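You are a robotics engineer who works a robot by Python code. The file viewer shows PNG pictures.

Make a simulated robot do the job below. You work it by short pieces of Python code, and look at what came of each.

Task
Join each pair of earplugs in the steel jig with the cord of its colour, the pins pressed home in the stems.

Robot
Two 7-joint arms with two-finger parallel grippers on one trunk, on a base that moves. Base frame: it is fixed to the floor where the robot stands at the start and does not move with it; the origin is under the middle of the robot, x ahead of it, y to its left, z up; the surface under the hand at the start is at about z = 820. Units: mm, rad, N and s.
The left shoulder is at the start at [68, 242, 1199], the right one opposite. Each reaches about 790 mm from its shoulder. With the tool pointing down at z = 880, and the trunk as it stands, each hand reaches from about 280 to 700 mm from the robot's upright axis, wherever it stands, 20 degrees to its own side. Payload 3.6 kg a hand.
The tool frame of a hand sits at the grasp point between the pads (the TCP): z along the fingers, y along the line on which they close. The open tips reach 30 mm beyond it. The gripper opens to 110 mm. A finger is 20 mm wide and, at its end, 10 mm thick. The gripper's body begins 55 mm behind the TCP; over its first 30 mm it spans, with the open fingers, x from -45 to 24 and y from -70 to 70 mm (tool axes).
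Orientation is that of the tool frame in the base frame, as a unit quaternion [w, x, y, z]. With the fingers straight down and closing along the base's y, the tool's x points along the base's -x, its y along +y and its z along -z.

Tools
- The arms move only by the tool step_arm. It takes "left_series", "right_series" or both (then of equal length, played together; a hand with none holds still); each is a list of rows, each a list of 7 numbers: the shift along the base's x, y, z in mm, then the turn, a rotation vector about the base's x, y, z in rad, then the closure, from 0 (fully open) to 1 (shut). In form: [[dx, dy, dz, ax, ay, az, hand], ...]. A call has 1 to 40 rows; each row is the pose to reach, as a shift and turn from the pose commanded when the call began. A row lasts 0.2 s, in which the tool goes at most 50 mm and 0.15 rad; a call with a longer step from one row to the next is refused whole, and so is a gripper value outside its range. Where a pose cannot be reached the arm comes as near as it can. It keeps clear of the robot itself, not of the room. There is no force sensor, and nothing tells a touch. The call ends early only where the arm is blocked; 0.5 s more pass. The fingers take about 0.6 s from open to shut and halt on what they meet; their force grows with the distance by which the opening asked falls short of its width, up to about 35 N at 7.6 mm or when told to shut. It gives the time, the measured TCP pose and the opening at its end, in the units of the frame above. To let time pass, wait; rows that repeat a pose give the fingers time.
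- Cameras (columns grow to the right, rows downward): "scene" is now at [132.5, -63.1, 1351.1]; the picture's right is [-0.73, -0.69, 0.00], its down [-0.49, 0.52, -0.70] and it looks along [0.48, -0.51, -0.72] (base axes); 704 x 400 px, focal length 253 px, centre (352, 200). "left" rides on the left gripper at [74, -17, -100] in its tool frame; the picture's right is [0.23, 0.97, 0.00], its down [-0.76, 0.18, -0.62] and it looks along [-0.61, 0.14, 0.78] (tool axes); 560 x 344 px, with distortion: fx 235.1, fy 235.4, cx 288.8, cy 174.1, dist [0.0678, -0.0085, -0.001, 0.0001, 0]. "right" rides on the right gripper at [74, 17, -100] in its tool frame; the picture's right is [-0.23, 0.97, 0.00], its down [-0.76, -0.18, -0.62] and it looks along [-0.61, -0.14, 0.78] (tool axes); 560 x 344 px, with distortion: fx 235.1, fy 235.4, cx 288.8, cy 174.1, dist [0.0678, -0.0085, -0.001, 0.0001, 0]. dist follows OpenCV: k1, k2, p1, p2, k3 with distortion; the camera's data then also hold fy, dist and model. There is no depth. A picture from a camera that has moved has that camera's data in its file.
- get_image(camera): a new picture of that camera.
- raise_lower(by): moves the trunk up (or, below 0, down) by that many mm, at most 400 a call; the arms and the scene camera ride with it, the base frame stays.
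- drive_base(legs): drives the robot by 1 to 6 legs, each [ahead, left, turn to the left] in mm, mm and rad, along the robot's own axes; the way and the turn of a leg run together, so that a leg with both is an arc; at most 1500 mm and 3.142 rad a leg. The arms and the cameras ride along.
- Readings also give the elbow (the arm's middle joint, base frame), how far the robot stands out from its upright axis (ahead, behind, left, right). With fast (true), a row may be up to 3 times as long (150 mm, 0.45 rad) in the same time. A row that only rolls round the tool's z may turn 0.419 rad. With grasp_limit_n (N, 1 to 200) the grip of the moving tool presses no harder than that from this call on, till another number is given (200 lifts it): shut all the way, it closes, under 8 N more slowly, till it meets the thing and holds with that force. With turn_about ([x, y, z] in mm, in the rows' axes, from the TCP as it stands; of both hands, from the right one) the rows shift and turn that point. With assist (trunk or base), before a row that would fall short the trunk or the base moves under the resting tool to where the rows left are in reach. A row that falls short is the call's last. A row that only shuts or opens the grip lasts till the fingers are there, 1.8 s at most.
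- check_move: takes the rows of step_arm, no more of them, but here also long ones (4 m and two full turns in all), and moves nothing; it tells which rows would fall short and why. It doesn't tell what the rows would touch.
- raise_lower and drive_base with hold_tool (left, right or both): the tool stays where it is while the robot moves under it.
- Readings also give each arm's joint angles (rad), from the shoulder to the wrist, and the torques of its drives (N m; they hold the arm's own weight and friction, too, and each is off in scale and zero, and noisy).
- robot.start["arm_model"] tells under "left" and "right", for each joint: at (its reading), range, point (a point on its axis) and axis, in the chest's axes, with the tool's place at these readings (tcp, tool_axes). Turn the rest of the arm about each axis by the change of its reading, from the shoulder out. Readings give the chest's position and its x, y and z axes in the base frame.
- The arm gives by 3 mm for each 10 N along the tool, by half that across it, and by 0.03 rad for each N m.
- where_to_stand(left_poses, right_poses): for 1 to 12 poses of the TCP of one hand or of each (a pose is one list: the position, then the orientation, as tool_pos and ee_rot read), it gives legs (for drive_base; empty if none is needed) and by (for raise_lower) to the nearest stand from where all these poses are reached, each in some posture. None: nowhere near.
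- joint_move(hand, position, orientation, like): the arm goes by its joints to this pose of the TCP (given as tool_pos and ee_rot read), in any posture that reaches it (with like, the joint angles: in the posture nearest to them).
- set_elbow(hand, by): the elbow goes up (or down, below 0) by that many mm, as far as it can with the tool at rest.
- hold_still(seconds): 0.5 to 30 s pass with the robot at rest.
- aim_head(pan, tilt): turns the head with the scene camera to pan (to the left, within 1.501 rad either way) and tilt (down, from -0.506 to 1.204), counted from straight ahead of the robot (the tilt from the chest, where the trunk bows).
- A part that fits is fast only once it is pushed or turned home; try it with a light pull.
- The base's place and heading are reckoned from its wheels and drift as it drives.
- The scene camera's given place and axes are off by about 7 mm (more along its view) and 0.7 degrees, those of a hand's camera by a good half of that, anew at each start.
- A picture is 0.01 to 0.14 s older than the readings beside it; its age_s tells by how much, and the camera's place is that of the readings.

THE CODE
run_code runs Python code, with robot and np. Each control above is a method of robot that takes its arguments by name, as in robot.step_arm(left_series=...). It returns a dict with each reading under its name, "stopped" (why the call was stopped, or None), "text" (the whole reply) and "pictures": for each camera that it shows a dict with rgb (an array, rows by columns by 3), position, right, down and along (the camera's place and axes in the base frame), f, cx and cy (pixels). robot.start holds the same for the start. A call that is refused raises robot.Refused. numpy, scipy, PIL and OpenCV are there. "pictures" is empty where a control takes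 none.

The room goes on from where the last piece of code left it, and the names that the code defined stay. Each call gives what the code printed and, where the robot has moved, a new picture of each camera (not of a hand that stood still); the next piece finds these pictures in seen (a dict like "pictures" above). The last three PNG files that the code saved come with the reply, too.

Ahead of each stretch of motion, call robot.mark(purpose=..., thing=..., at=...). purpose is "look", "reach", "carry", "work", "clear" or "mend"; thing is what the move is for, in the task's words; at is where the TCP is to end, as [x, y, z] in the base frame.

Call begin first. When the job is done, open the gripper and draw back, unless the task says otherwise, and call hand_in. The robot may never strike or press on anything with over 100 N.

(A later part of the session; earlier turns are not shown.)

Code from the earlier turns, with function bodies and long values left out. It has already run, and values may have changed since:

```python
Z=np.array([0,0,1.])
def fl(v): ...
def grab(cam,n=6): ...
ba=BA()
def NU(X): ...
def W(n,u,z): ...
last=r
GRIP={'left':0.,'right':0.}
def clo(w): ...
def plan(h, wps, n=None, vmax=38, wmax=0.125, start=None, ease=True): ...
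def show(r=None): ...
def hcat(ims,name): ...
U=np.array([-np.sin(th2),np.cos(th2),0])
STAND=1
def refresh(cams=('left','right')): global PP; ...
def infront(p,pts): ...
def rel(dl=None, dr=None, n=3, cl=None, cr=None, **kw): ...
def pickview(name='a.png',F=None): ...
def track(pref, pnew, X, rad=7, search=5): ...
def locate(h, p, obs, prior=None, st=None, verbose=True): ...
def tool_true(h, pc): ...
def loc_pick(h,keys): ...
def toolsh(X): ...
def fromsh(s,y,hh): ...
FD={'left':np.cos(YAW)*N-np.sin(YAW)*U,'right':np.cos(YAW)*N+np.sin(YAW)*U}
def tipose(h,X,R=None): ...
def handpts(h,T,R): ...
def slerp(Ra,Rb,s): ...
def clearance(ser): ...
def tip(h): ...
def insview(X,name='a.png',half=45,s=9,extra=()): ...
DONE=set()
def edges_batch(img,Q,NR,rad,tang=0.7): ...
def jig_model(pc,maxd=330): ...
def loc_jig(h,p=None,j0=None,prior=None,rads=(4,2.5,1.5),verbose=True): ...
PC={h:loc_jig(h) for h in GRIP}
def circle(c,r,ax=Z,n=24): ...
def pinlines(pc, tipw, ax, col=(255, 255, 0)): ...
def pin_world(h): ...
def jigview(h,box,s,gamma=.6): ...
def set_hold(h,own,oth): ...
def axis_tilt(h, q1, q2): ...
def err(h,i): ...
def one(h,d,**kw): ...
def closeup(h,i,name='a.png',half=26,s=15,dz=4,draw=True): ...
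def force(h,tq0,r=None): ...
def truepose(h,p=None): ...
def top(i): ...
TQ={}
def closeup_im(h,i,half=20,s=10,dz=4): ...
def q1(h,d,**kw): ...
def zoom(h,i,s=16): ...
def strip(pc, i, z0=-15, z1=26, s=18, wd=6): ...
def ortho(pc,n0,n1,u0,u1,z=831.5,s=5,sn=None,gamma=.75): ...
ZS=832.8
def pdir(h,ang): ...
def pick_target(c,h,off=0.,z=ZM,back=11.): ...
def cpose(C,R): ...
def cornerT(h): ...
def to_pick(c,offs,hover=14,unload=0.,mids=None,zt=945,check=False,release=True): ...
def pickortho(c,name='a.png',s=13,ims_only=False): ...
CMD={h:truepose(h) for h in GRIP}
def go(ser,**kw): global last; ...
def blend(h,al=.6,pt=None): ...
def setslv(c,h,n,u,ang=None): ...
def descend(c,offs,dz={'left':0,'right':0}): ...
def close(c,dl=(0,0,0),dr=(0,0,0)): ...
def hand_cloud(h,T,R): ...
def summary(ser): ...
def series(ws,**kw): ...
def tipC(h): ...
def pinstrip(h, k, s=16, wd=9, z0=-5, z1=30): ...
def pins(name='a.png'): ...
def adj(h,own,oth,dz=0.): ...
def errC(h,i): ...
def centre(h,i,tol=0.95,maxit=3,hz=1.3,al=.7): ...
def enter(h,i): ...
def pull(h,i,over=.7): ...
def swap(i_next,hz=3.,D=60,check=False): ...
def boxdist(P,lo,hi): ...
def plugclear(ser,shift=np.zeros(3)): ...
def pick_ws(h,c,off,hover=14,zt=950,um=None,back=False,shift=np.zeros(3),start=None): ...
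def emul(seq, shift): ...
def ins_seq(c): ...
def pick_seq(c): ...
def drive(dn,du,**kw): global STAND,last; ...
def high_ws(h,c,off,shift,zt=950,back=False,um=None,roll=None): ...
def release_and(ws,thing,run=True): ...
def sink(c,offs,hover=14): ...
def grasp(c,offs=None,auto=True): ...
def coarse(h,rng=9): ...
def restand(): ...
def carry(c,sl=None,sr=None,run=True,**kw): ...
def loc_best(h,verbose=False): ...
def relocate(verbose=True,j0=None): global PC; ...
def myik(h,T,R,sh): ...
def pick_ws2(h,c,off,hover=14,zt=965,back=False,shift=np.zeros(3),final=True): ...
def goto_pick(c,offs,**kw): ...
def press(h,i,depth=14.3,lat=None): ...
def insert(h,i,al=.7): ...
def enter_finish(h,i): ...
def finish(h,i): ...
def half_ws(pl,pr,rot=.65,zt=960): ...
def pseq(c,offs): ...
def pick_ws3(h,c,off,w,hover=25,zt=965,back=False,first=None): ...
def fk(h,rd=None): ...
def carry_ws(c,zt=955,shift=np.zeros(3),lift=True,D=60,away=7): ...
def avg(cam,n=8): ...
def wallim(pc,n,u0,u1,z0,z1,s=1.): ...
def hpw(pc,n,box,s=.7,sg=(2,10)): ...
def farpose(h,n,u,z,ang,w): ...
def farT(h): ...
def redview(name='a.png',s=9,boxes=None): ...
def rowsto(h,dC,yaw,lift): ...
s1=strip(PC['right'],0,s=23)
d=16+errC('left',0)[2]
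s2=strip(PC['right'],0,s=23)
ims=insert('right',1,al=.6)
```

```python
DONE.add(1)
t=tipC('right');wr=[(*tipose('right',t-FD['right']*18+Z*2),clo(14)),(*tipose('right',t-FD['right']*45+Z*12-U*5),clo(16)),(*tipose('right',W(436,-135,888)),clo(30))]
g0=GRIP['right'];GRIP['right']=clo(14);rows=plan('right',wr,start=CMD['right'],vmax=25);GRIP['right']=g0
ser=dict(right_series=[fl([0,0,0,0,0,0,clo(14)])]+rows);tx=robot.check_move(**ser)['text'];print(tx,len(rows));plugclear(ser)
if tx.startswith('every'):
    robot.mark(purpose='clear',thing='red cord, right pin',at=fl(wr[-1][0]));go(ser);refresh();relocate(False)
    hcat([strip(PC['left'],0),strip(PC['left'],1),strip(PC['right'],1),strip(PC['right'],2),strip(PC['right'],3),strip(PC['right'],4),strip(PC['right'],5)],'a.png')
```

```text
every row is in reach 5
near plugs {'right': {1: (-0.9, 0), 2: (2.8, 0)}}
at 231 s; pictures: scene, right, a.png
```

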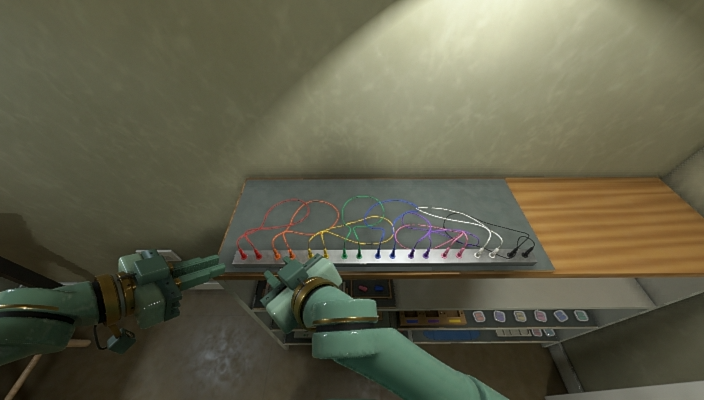

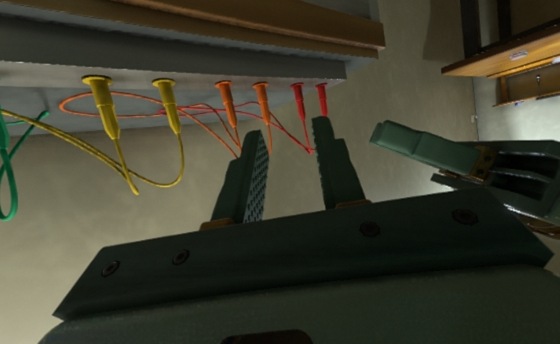

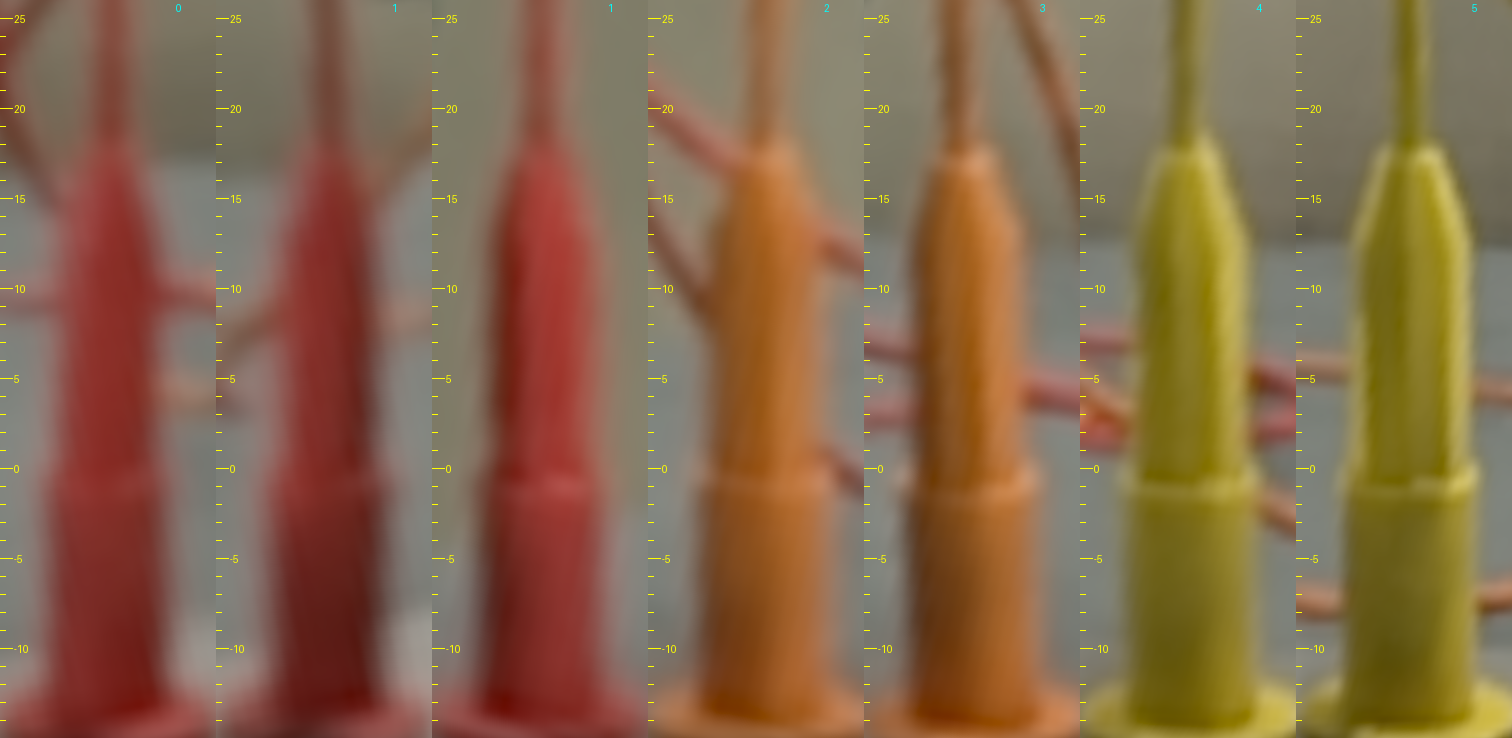

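```python
ws={'left':[(*tipose('left',W(420,-5,905)),0.)],'right':[(*tipose('right',W(438,-300,892)),clo(50))]}
ser=series(ws);tx=robot.check_move(**ser)['text'];print(tx);summary(ser);plugclear(ser)
if tx.startswith('every'):
    robot.mark(purpose='clear',thing='finished cords and earplugs',at=fl(ws['right'][-1][0]));go(ser);refresh();PC['right']=loc_best('right',False)
    hcat([strip(PC['right'],i) for i in (5,6,7,8,9,10)],'a.png')
```

```text
every row is in reach
rows 6 hand gap 90
left max n 453.0 tips [(438, -30, 905), (429, -18, 911), (420, -6, 916)] body min z over jig 2000.0
right max n 451.0 tips [(434, -149, 899), (435, -222, 901), (436, -292, 902)] body min z over jig 2000.0
near plugs {'left': {}, 'right': {}}
at 234 s; pictures: scene, right, left, a.png
```

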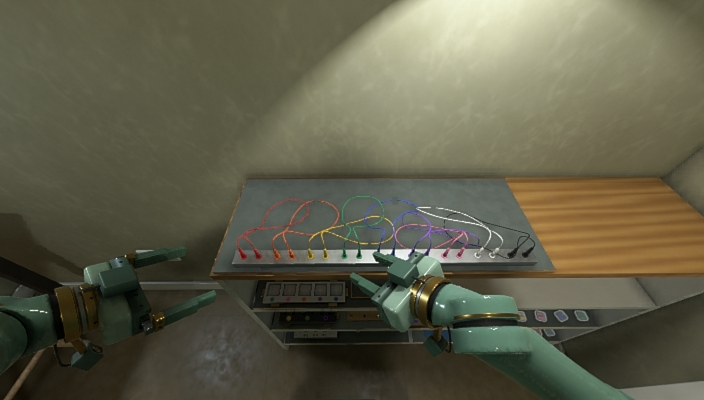

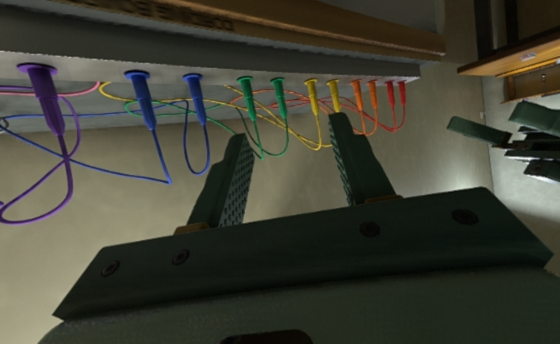

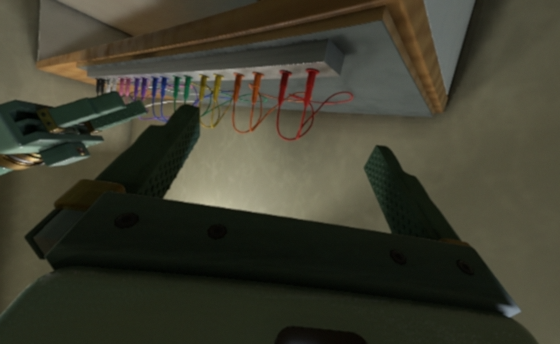

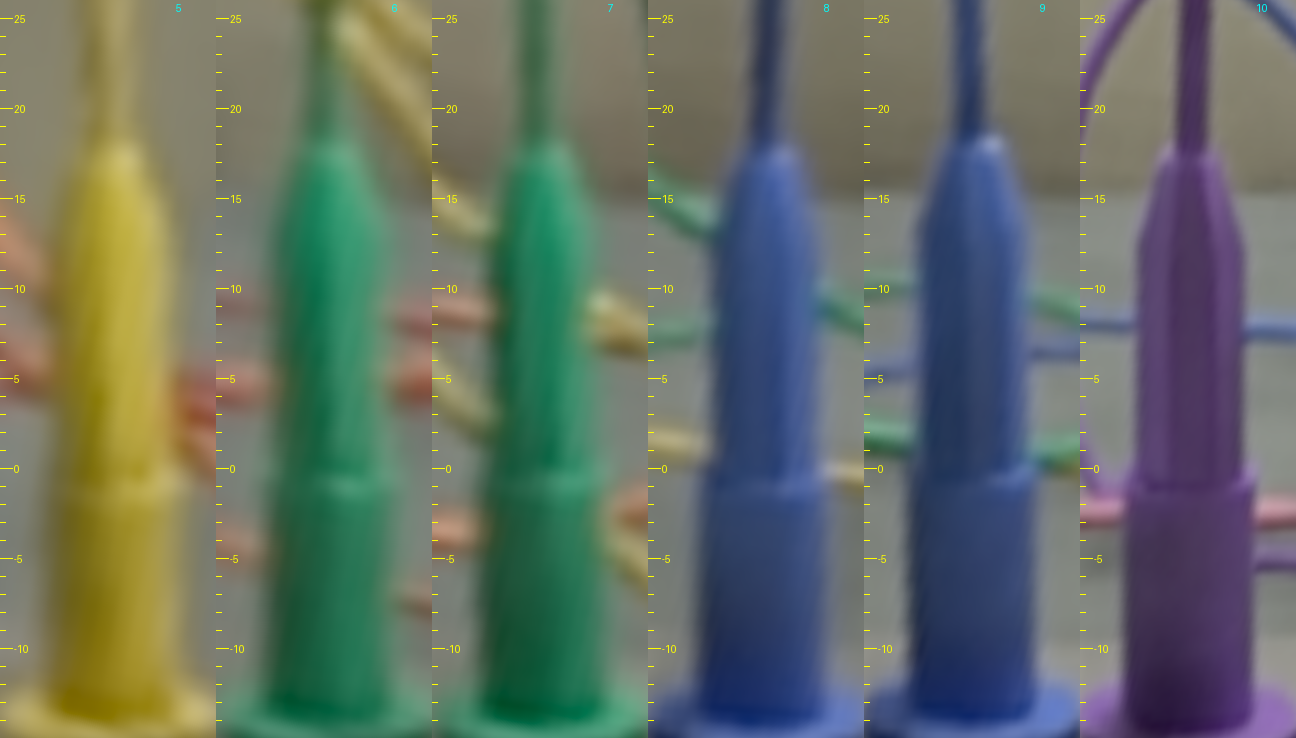

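```python
wr=[(*tipose('right',W(434,-420,897)),clo(70)),(*tipose('right',W(415,-565,902)),0.)]
ser=dict(right_series=plan('right',wr,start=CMD['right']));tx=robot.check_move(**ser)['text'];print(tx,len(ser['right_series']));plugclear(ser)
if tx.startswith('every'):
    robot.mark(purpose='clear',thing='finished cords and earplugs',at=fl(wr[-1][0]));go(ser);refresh();show();PC['right']=loc_best('right',True)
    hcat([strip(PC['right'],i) for i in (10,11,12,13,14,15,16,17)],'a.png')
    ortho(ba.corr('scene',STAND,grab('scene')),440,760,-730,30,z=ZS,s=2.2).save('b.png')
```

```text
every row is in reach 10
near plugs {'right': {}}
left [399.06  13.75 932.5 ] w 109.7 q [-1.159, 1.225, 0.642, 2.407, 1.555, -0.269, -0.496] elb [  57.56  268.17 1149.6 ]
right [ 416.47 -397.38  921.5 ] w 66.0 q [0.073, 0.908, -0.628, 2.513, 0.595, -0.929, 0.6] elb [ 143.04 -752.25  989.  ]
t 235.3 base [-11.9, -281.5, -0.278] chest [38.2, -294.9, 1198.8]
right [116, 116, 116, 116] [-1.82 -0.62  0.21] {5: -0.04, 6: -0.09, 7: 0.01, 8: 0.2, 9: 0.05, 10: -0.08, 11: -0.03, 12: -0.06}
at 235 s; pictures: scene, right, a.png, b.png
```

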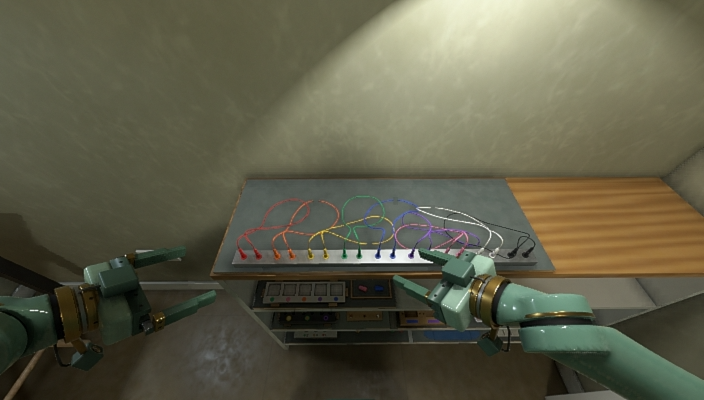

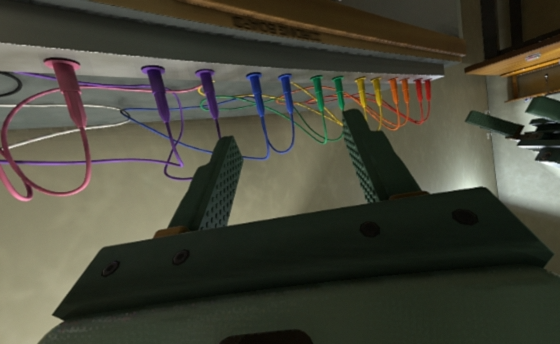

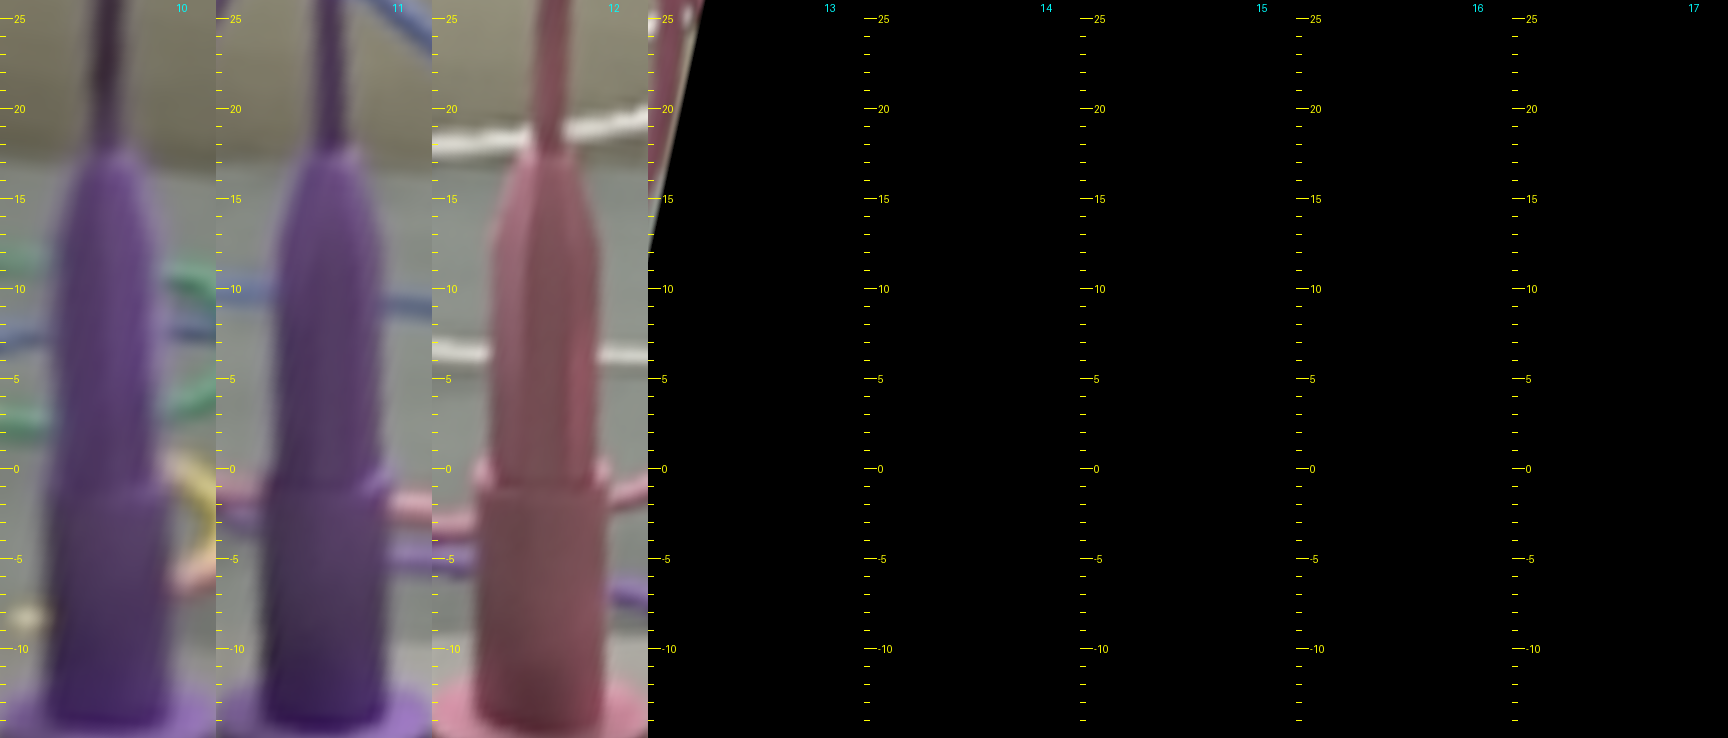

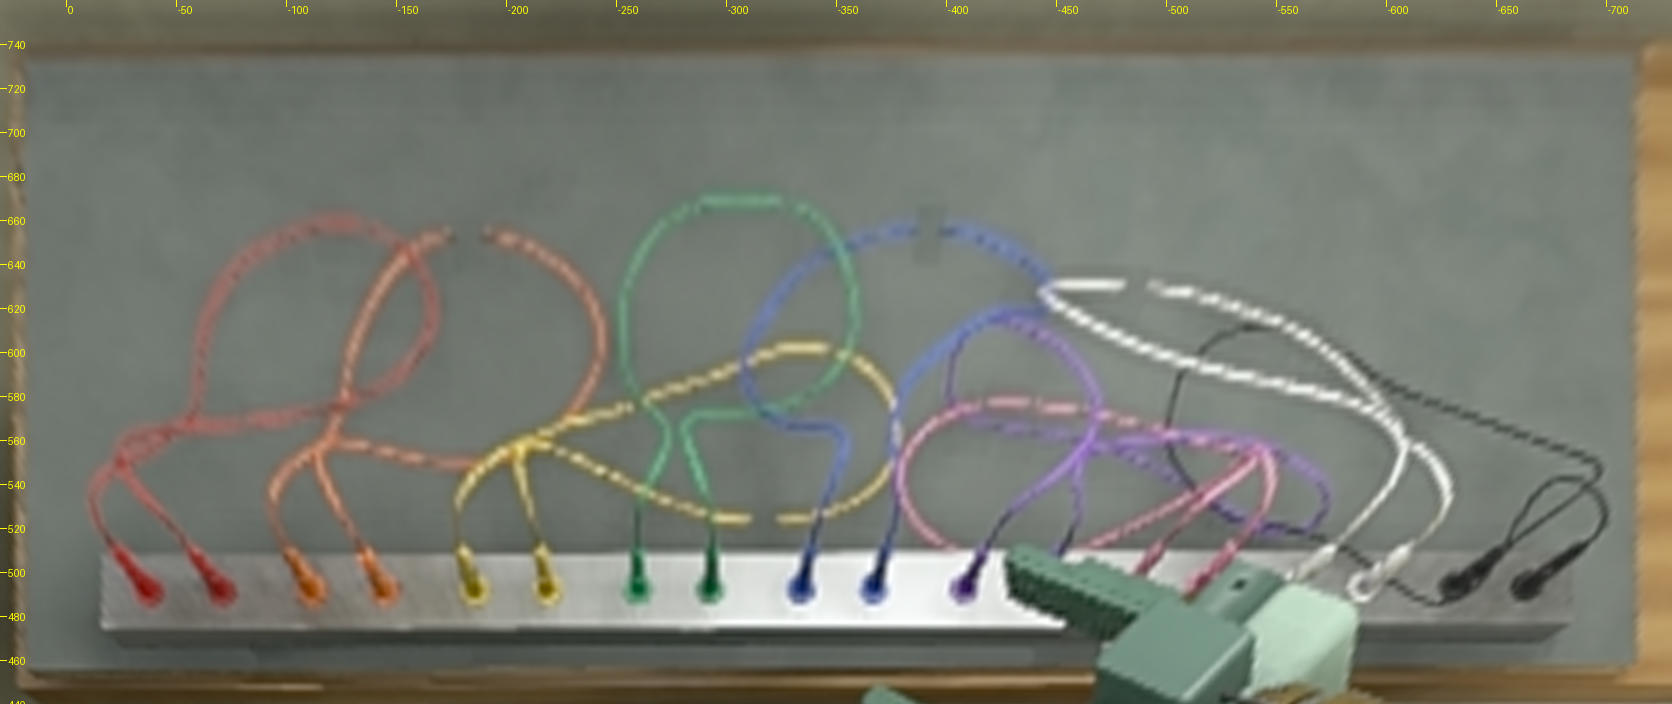

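```python
print(last['text'][:900]);print(robot.start['arm_model']['right']['range'])
CMD['right']=truepose('right');GRIP['right']=clo(last['right_width']);print(NU(tipC('right')))
```

```text
time: 235.3
left_tool_pos: [388.2, -93.5, 932.5]
left_ee_rot: [0.422, 0.438, 0.755, -0.244]
left_width: 109.7
left_joint angles: [-1.159, 1.225, 0.642, 2.407, 1.555, -0.269, -0.496]
left_joint torques: [2.08, 4.34, 3.08, 3.55, 0.19, 0.74, 0.1]
left_elbow: [127.2, 243.0, 1149.6]
right_tool_pos: [295.0, -494.3, 921.5]
right_ee_rot: [0.468, -0.224, 0.846, 0.124]
right_width: 66.0
right_joint angles: [0.073, 0.908, -0.628, 2.513, 0.595, -0.929, 0.6]
right_joint torques: [4.19, 4.54, 3.82, 5.25, -0.23, 0.44, 0.03]
right_elbow: [-63.4, -763.1, 989.0]
right hand out of reach, approached as far as the arm can: row 4 (row 4: joint 4 at its end (1 is at the shoulder); short by 23.0 mm and 0.0 rad)
right joints allow a turn about the tool's z of: [3.142, -5.061]
trunk travel left (down, up): [-312.0, 451.0]
robot x, y, heading: [-11.9, -281.5, -0.278]
stands out: [404.0, 290.0, 616.0, 551.0]
chest 
[[-1.15192, 2.96706], [-0.40143, 2.56563], [-2.56563, 2.56563], [0.03491, 2.51327], [-2.86234, 2.86234], [-2.86234, 2.86234], [-3.00197, 3.00197]]
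[ 435.31 -378.39  894.73]
at 235 s; pictures: none, as the robot has not moved
```

```python
wr=[(*tipose('right',W(440,-440,891)),clo(60)),(*tipose('right',W(433,-505,894)),clo(72)),(*tipose('right',W(415,-575,902)),0.)]
GRIP['right']=clo(60);ser=dict(right_series=plan('right',wr,start=CMD['right']));tx=robot.check_move(**ser)['text'];print(tx,len(ser['right_series']),[round(110*(1-r[6]),1) for r in ser['right_series']]);plugclear(ser)
ws_=np.maximum(66,[110*(1-r[6]) for r in ser['right_series']]);ser['right_series']=[r[:6]+[float(clo(w if w>70 else 66))] for r,w in zip(ser['right_series'],ws_)];plugclear(ser)
if tx.startswith('every'):
    robot.mark(purpose='clear',thing='finished cords and earplugs',at=fl(wr[-1][0]));go(ser);refresh();show();PC['right']=loc_best('right',True)
    hcat([strip(PC['right'],i) for i in (12,13,14,15,16,17)],'a.png')
    ortho(ba.corr('scene',STAND,grab('scene')),440,760,-730,30,z=ZS,s=2.2).save('b.png')
```

```text
every row is in reach 8 [60.0, 60.0, 60.1, 65.3, 74.5, 90.5, 104.3, 110.0]
near plugs {'right': {}}
near plugs {'right': {}}
left [399.05  13.43 932.6 ] w 109.7 q [-1.127, 1.21, 0.62, 2.407, 1.56, -0.291, -0.497] elb [  56.06  267.23 1146.4 ]
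right [ 398.81 -592.82  928.  ] w 110.1 q [-0.801, 0.934, 0.536, 2.314, 1.857, -0.74, -0.663] elb [   8.26 -772.96 1073.5 ]
t 238.8 base [-11.9, -281.6, -0.278] chest [38.0, -295.3, 1199.0]
right [107, 107, 107, 107] [-1.48 -0.32 -0.01] {10: -0.17, 11: -0.01, 12: 0.12, 13: 0.24, 14: -0.14, 15: -0.14, 16: -0.09, 17: 0.04}
at 239 s; pictures: scene, right, a.png, b.png
```

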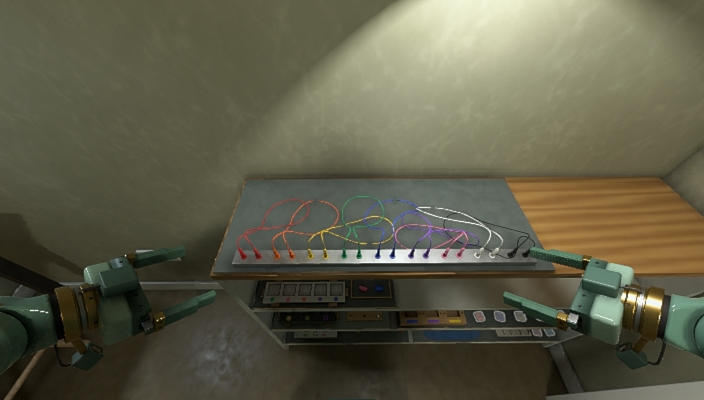

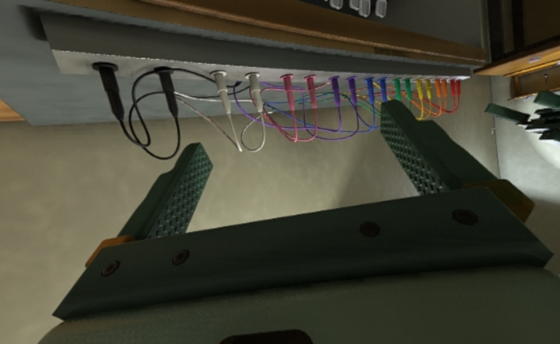

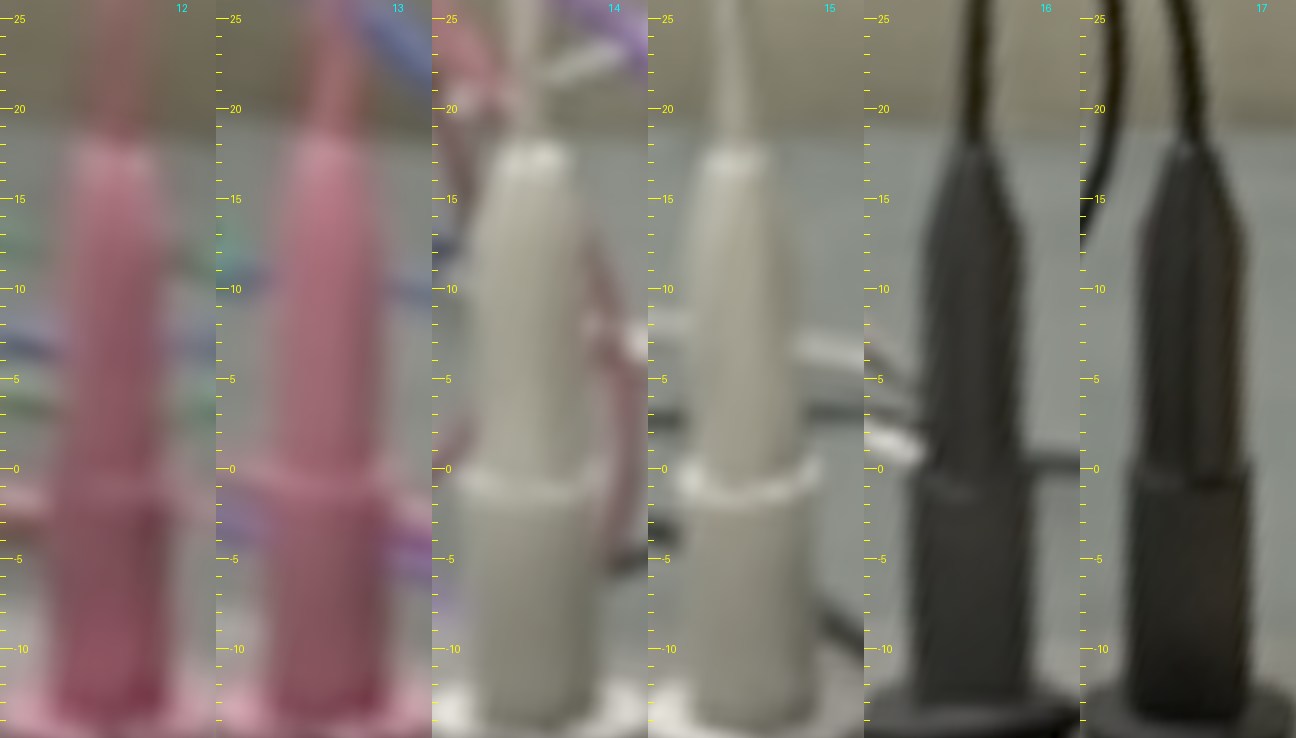

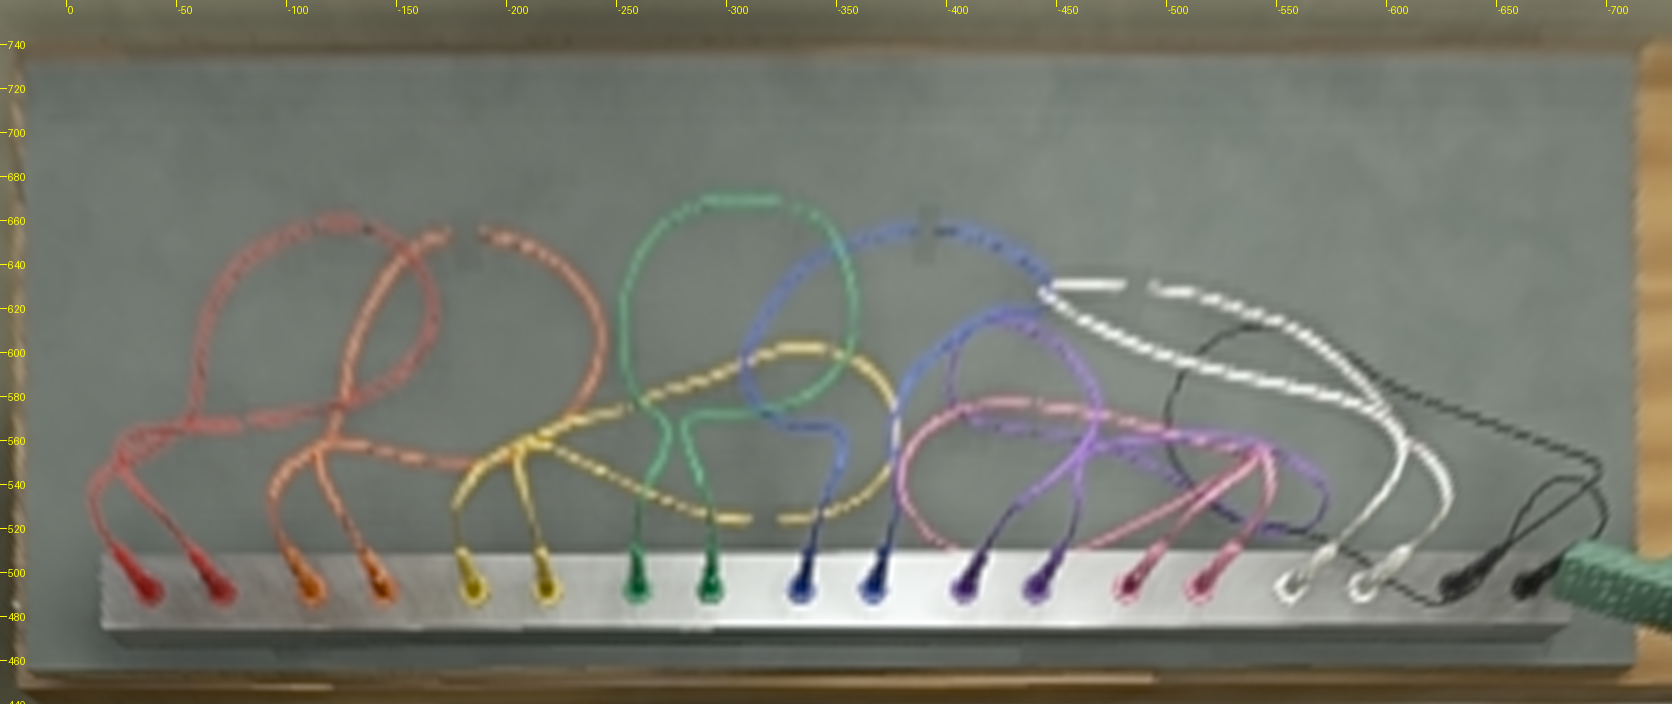

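```python
wr=[(*tipose('right',W(390,-660,935)),0.)]
ser=dict(right_series=plan('right',wr,start=CMD['right']));tx=robot.check_move(**ser)['text'];print(tx)
if tx.startswith('every'):
    robot.mark(purpose='clear',thing='finished cords and earplugs',at=fl(wr[-1][0]));go(ser);refresh();show()
```

```text
every row is in reach
left [399.02  13.53 932.6 ] w 109.7 q [-1.124, 1.216, 0.606, 2.4, 1.555, -0.281, -0.501] elb [  57.05  267.4  1146.8 ]
right [ 372.38 -678.93  960.6 ] w 110.1 q [-0.883, 0.819, 0.873, 2.164, 2.286, -1.112, -0.82] elb [ -27.36 -757.52 1079.2 ]
t 240.0 base [-11.9, -281.6, -0.278] chest [38.4, -295.0, 1201.5]
at 240 s; pictures: scene, right
```

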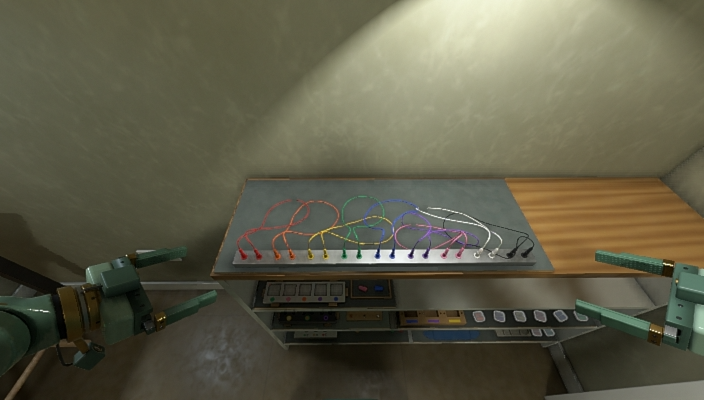

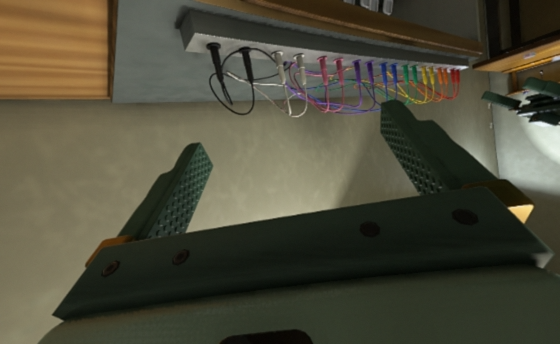

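Request:
hand_in()

```text
Handed in.
```

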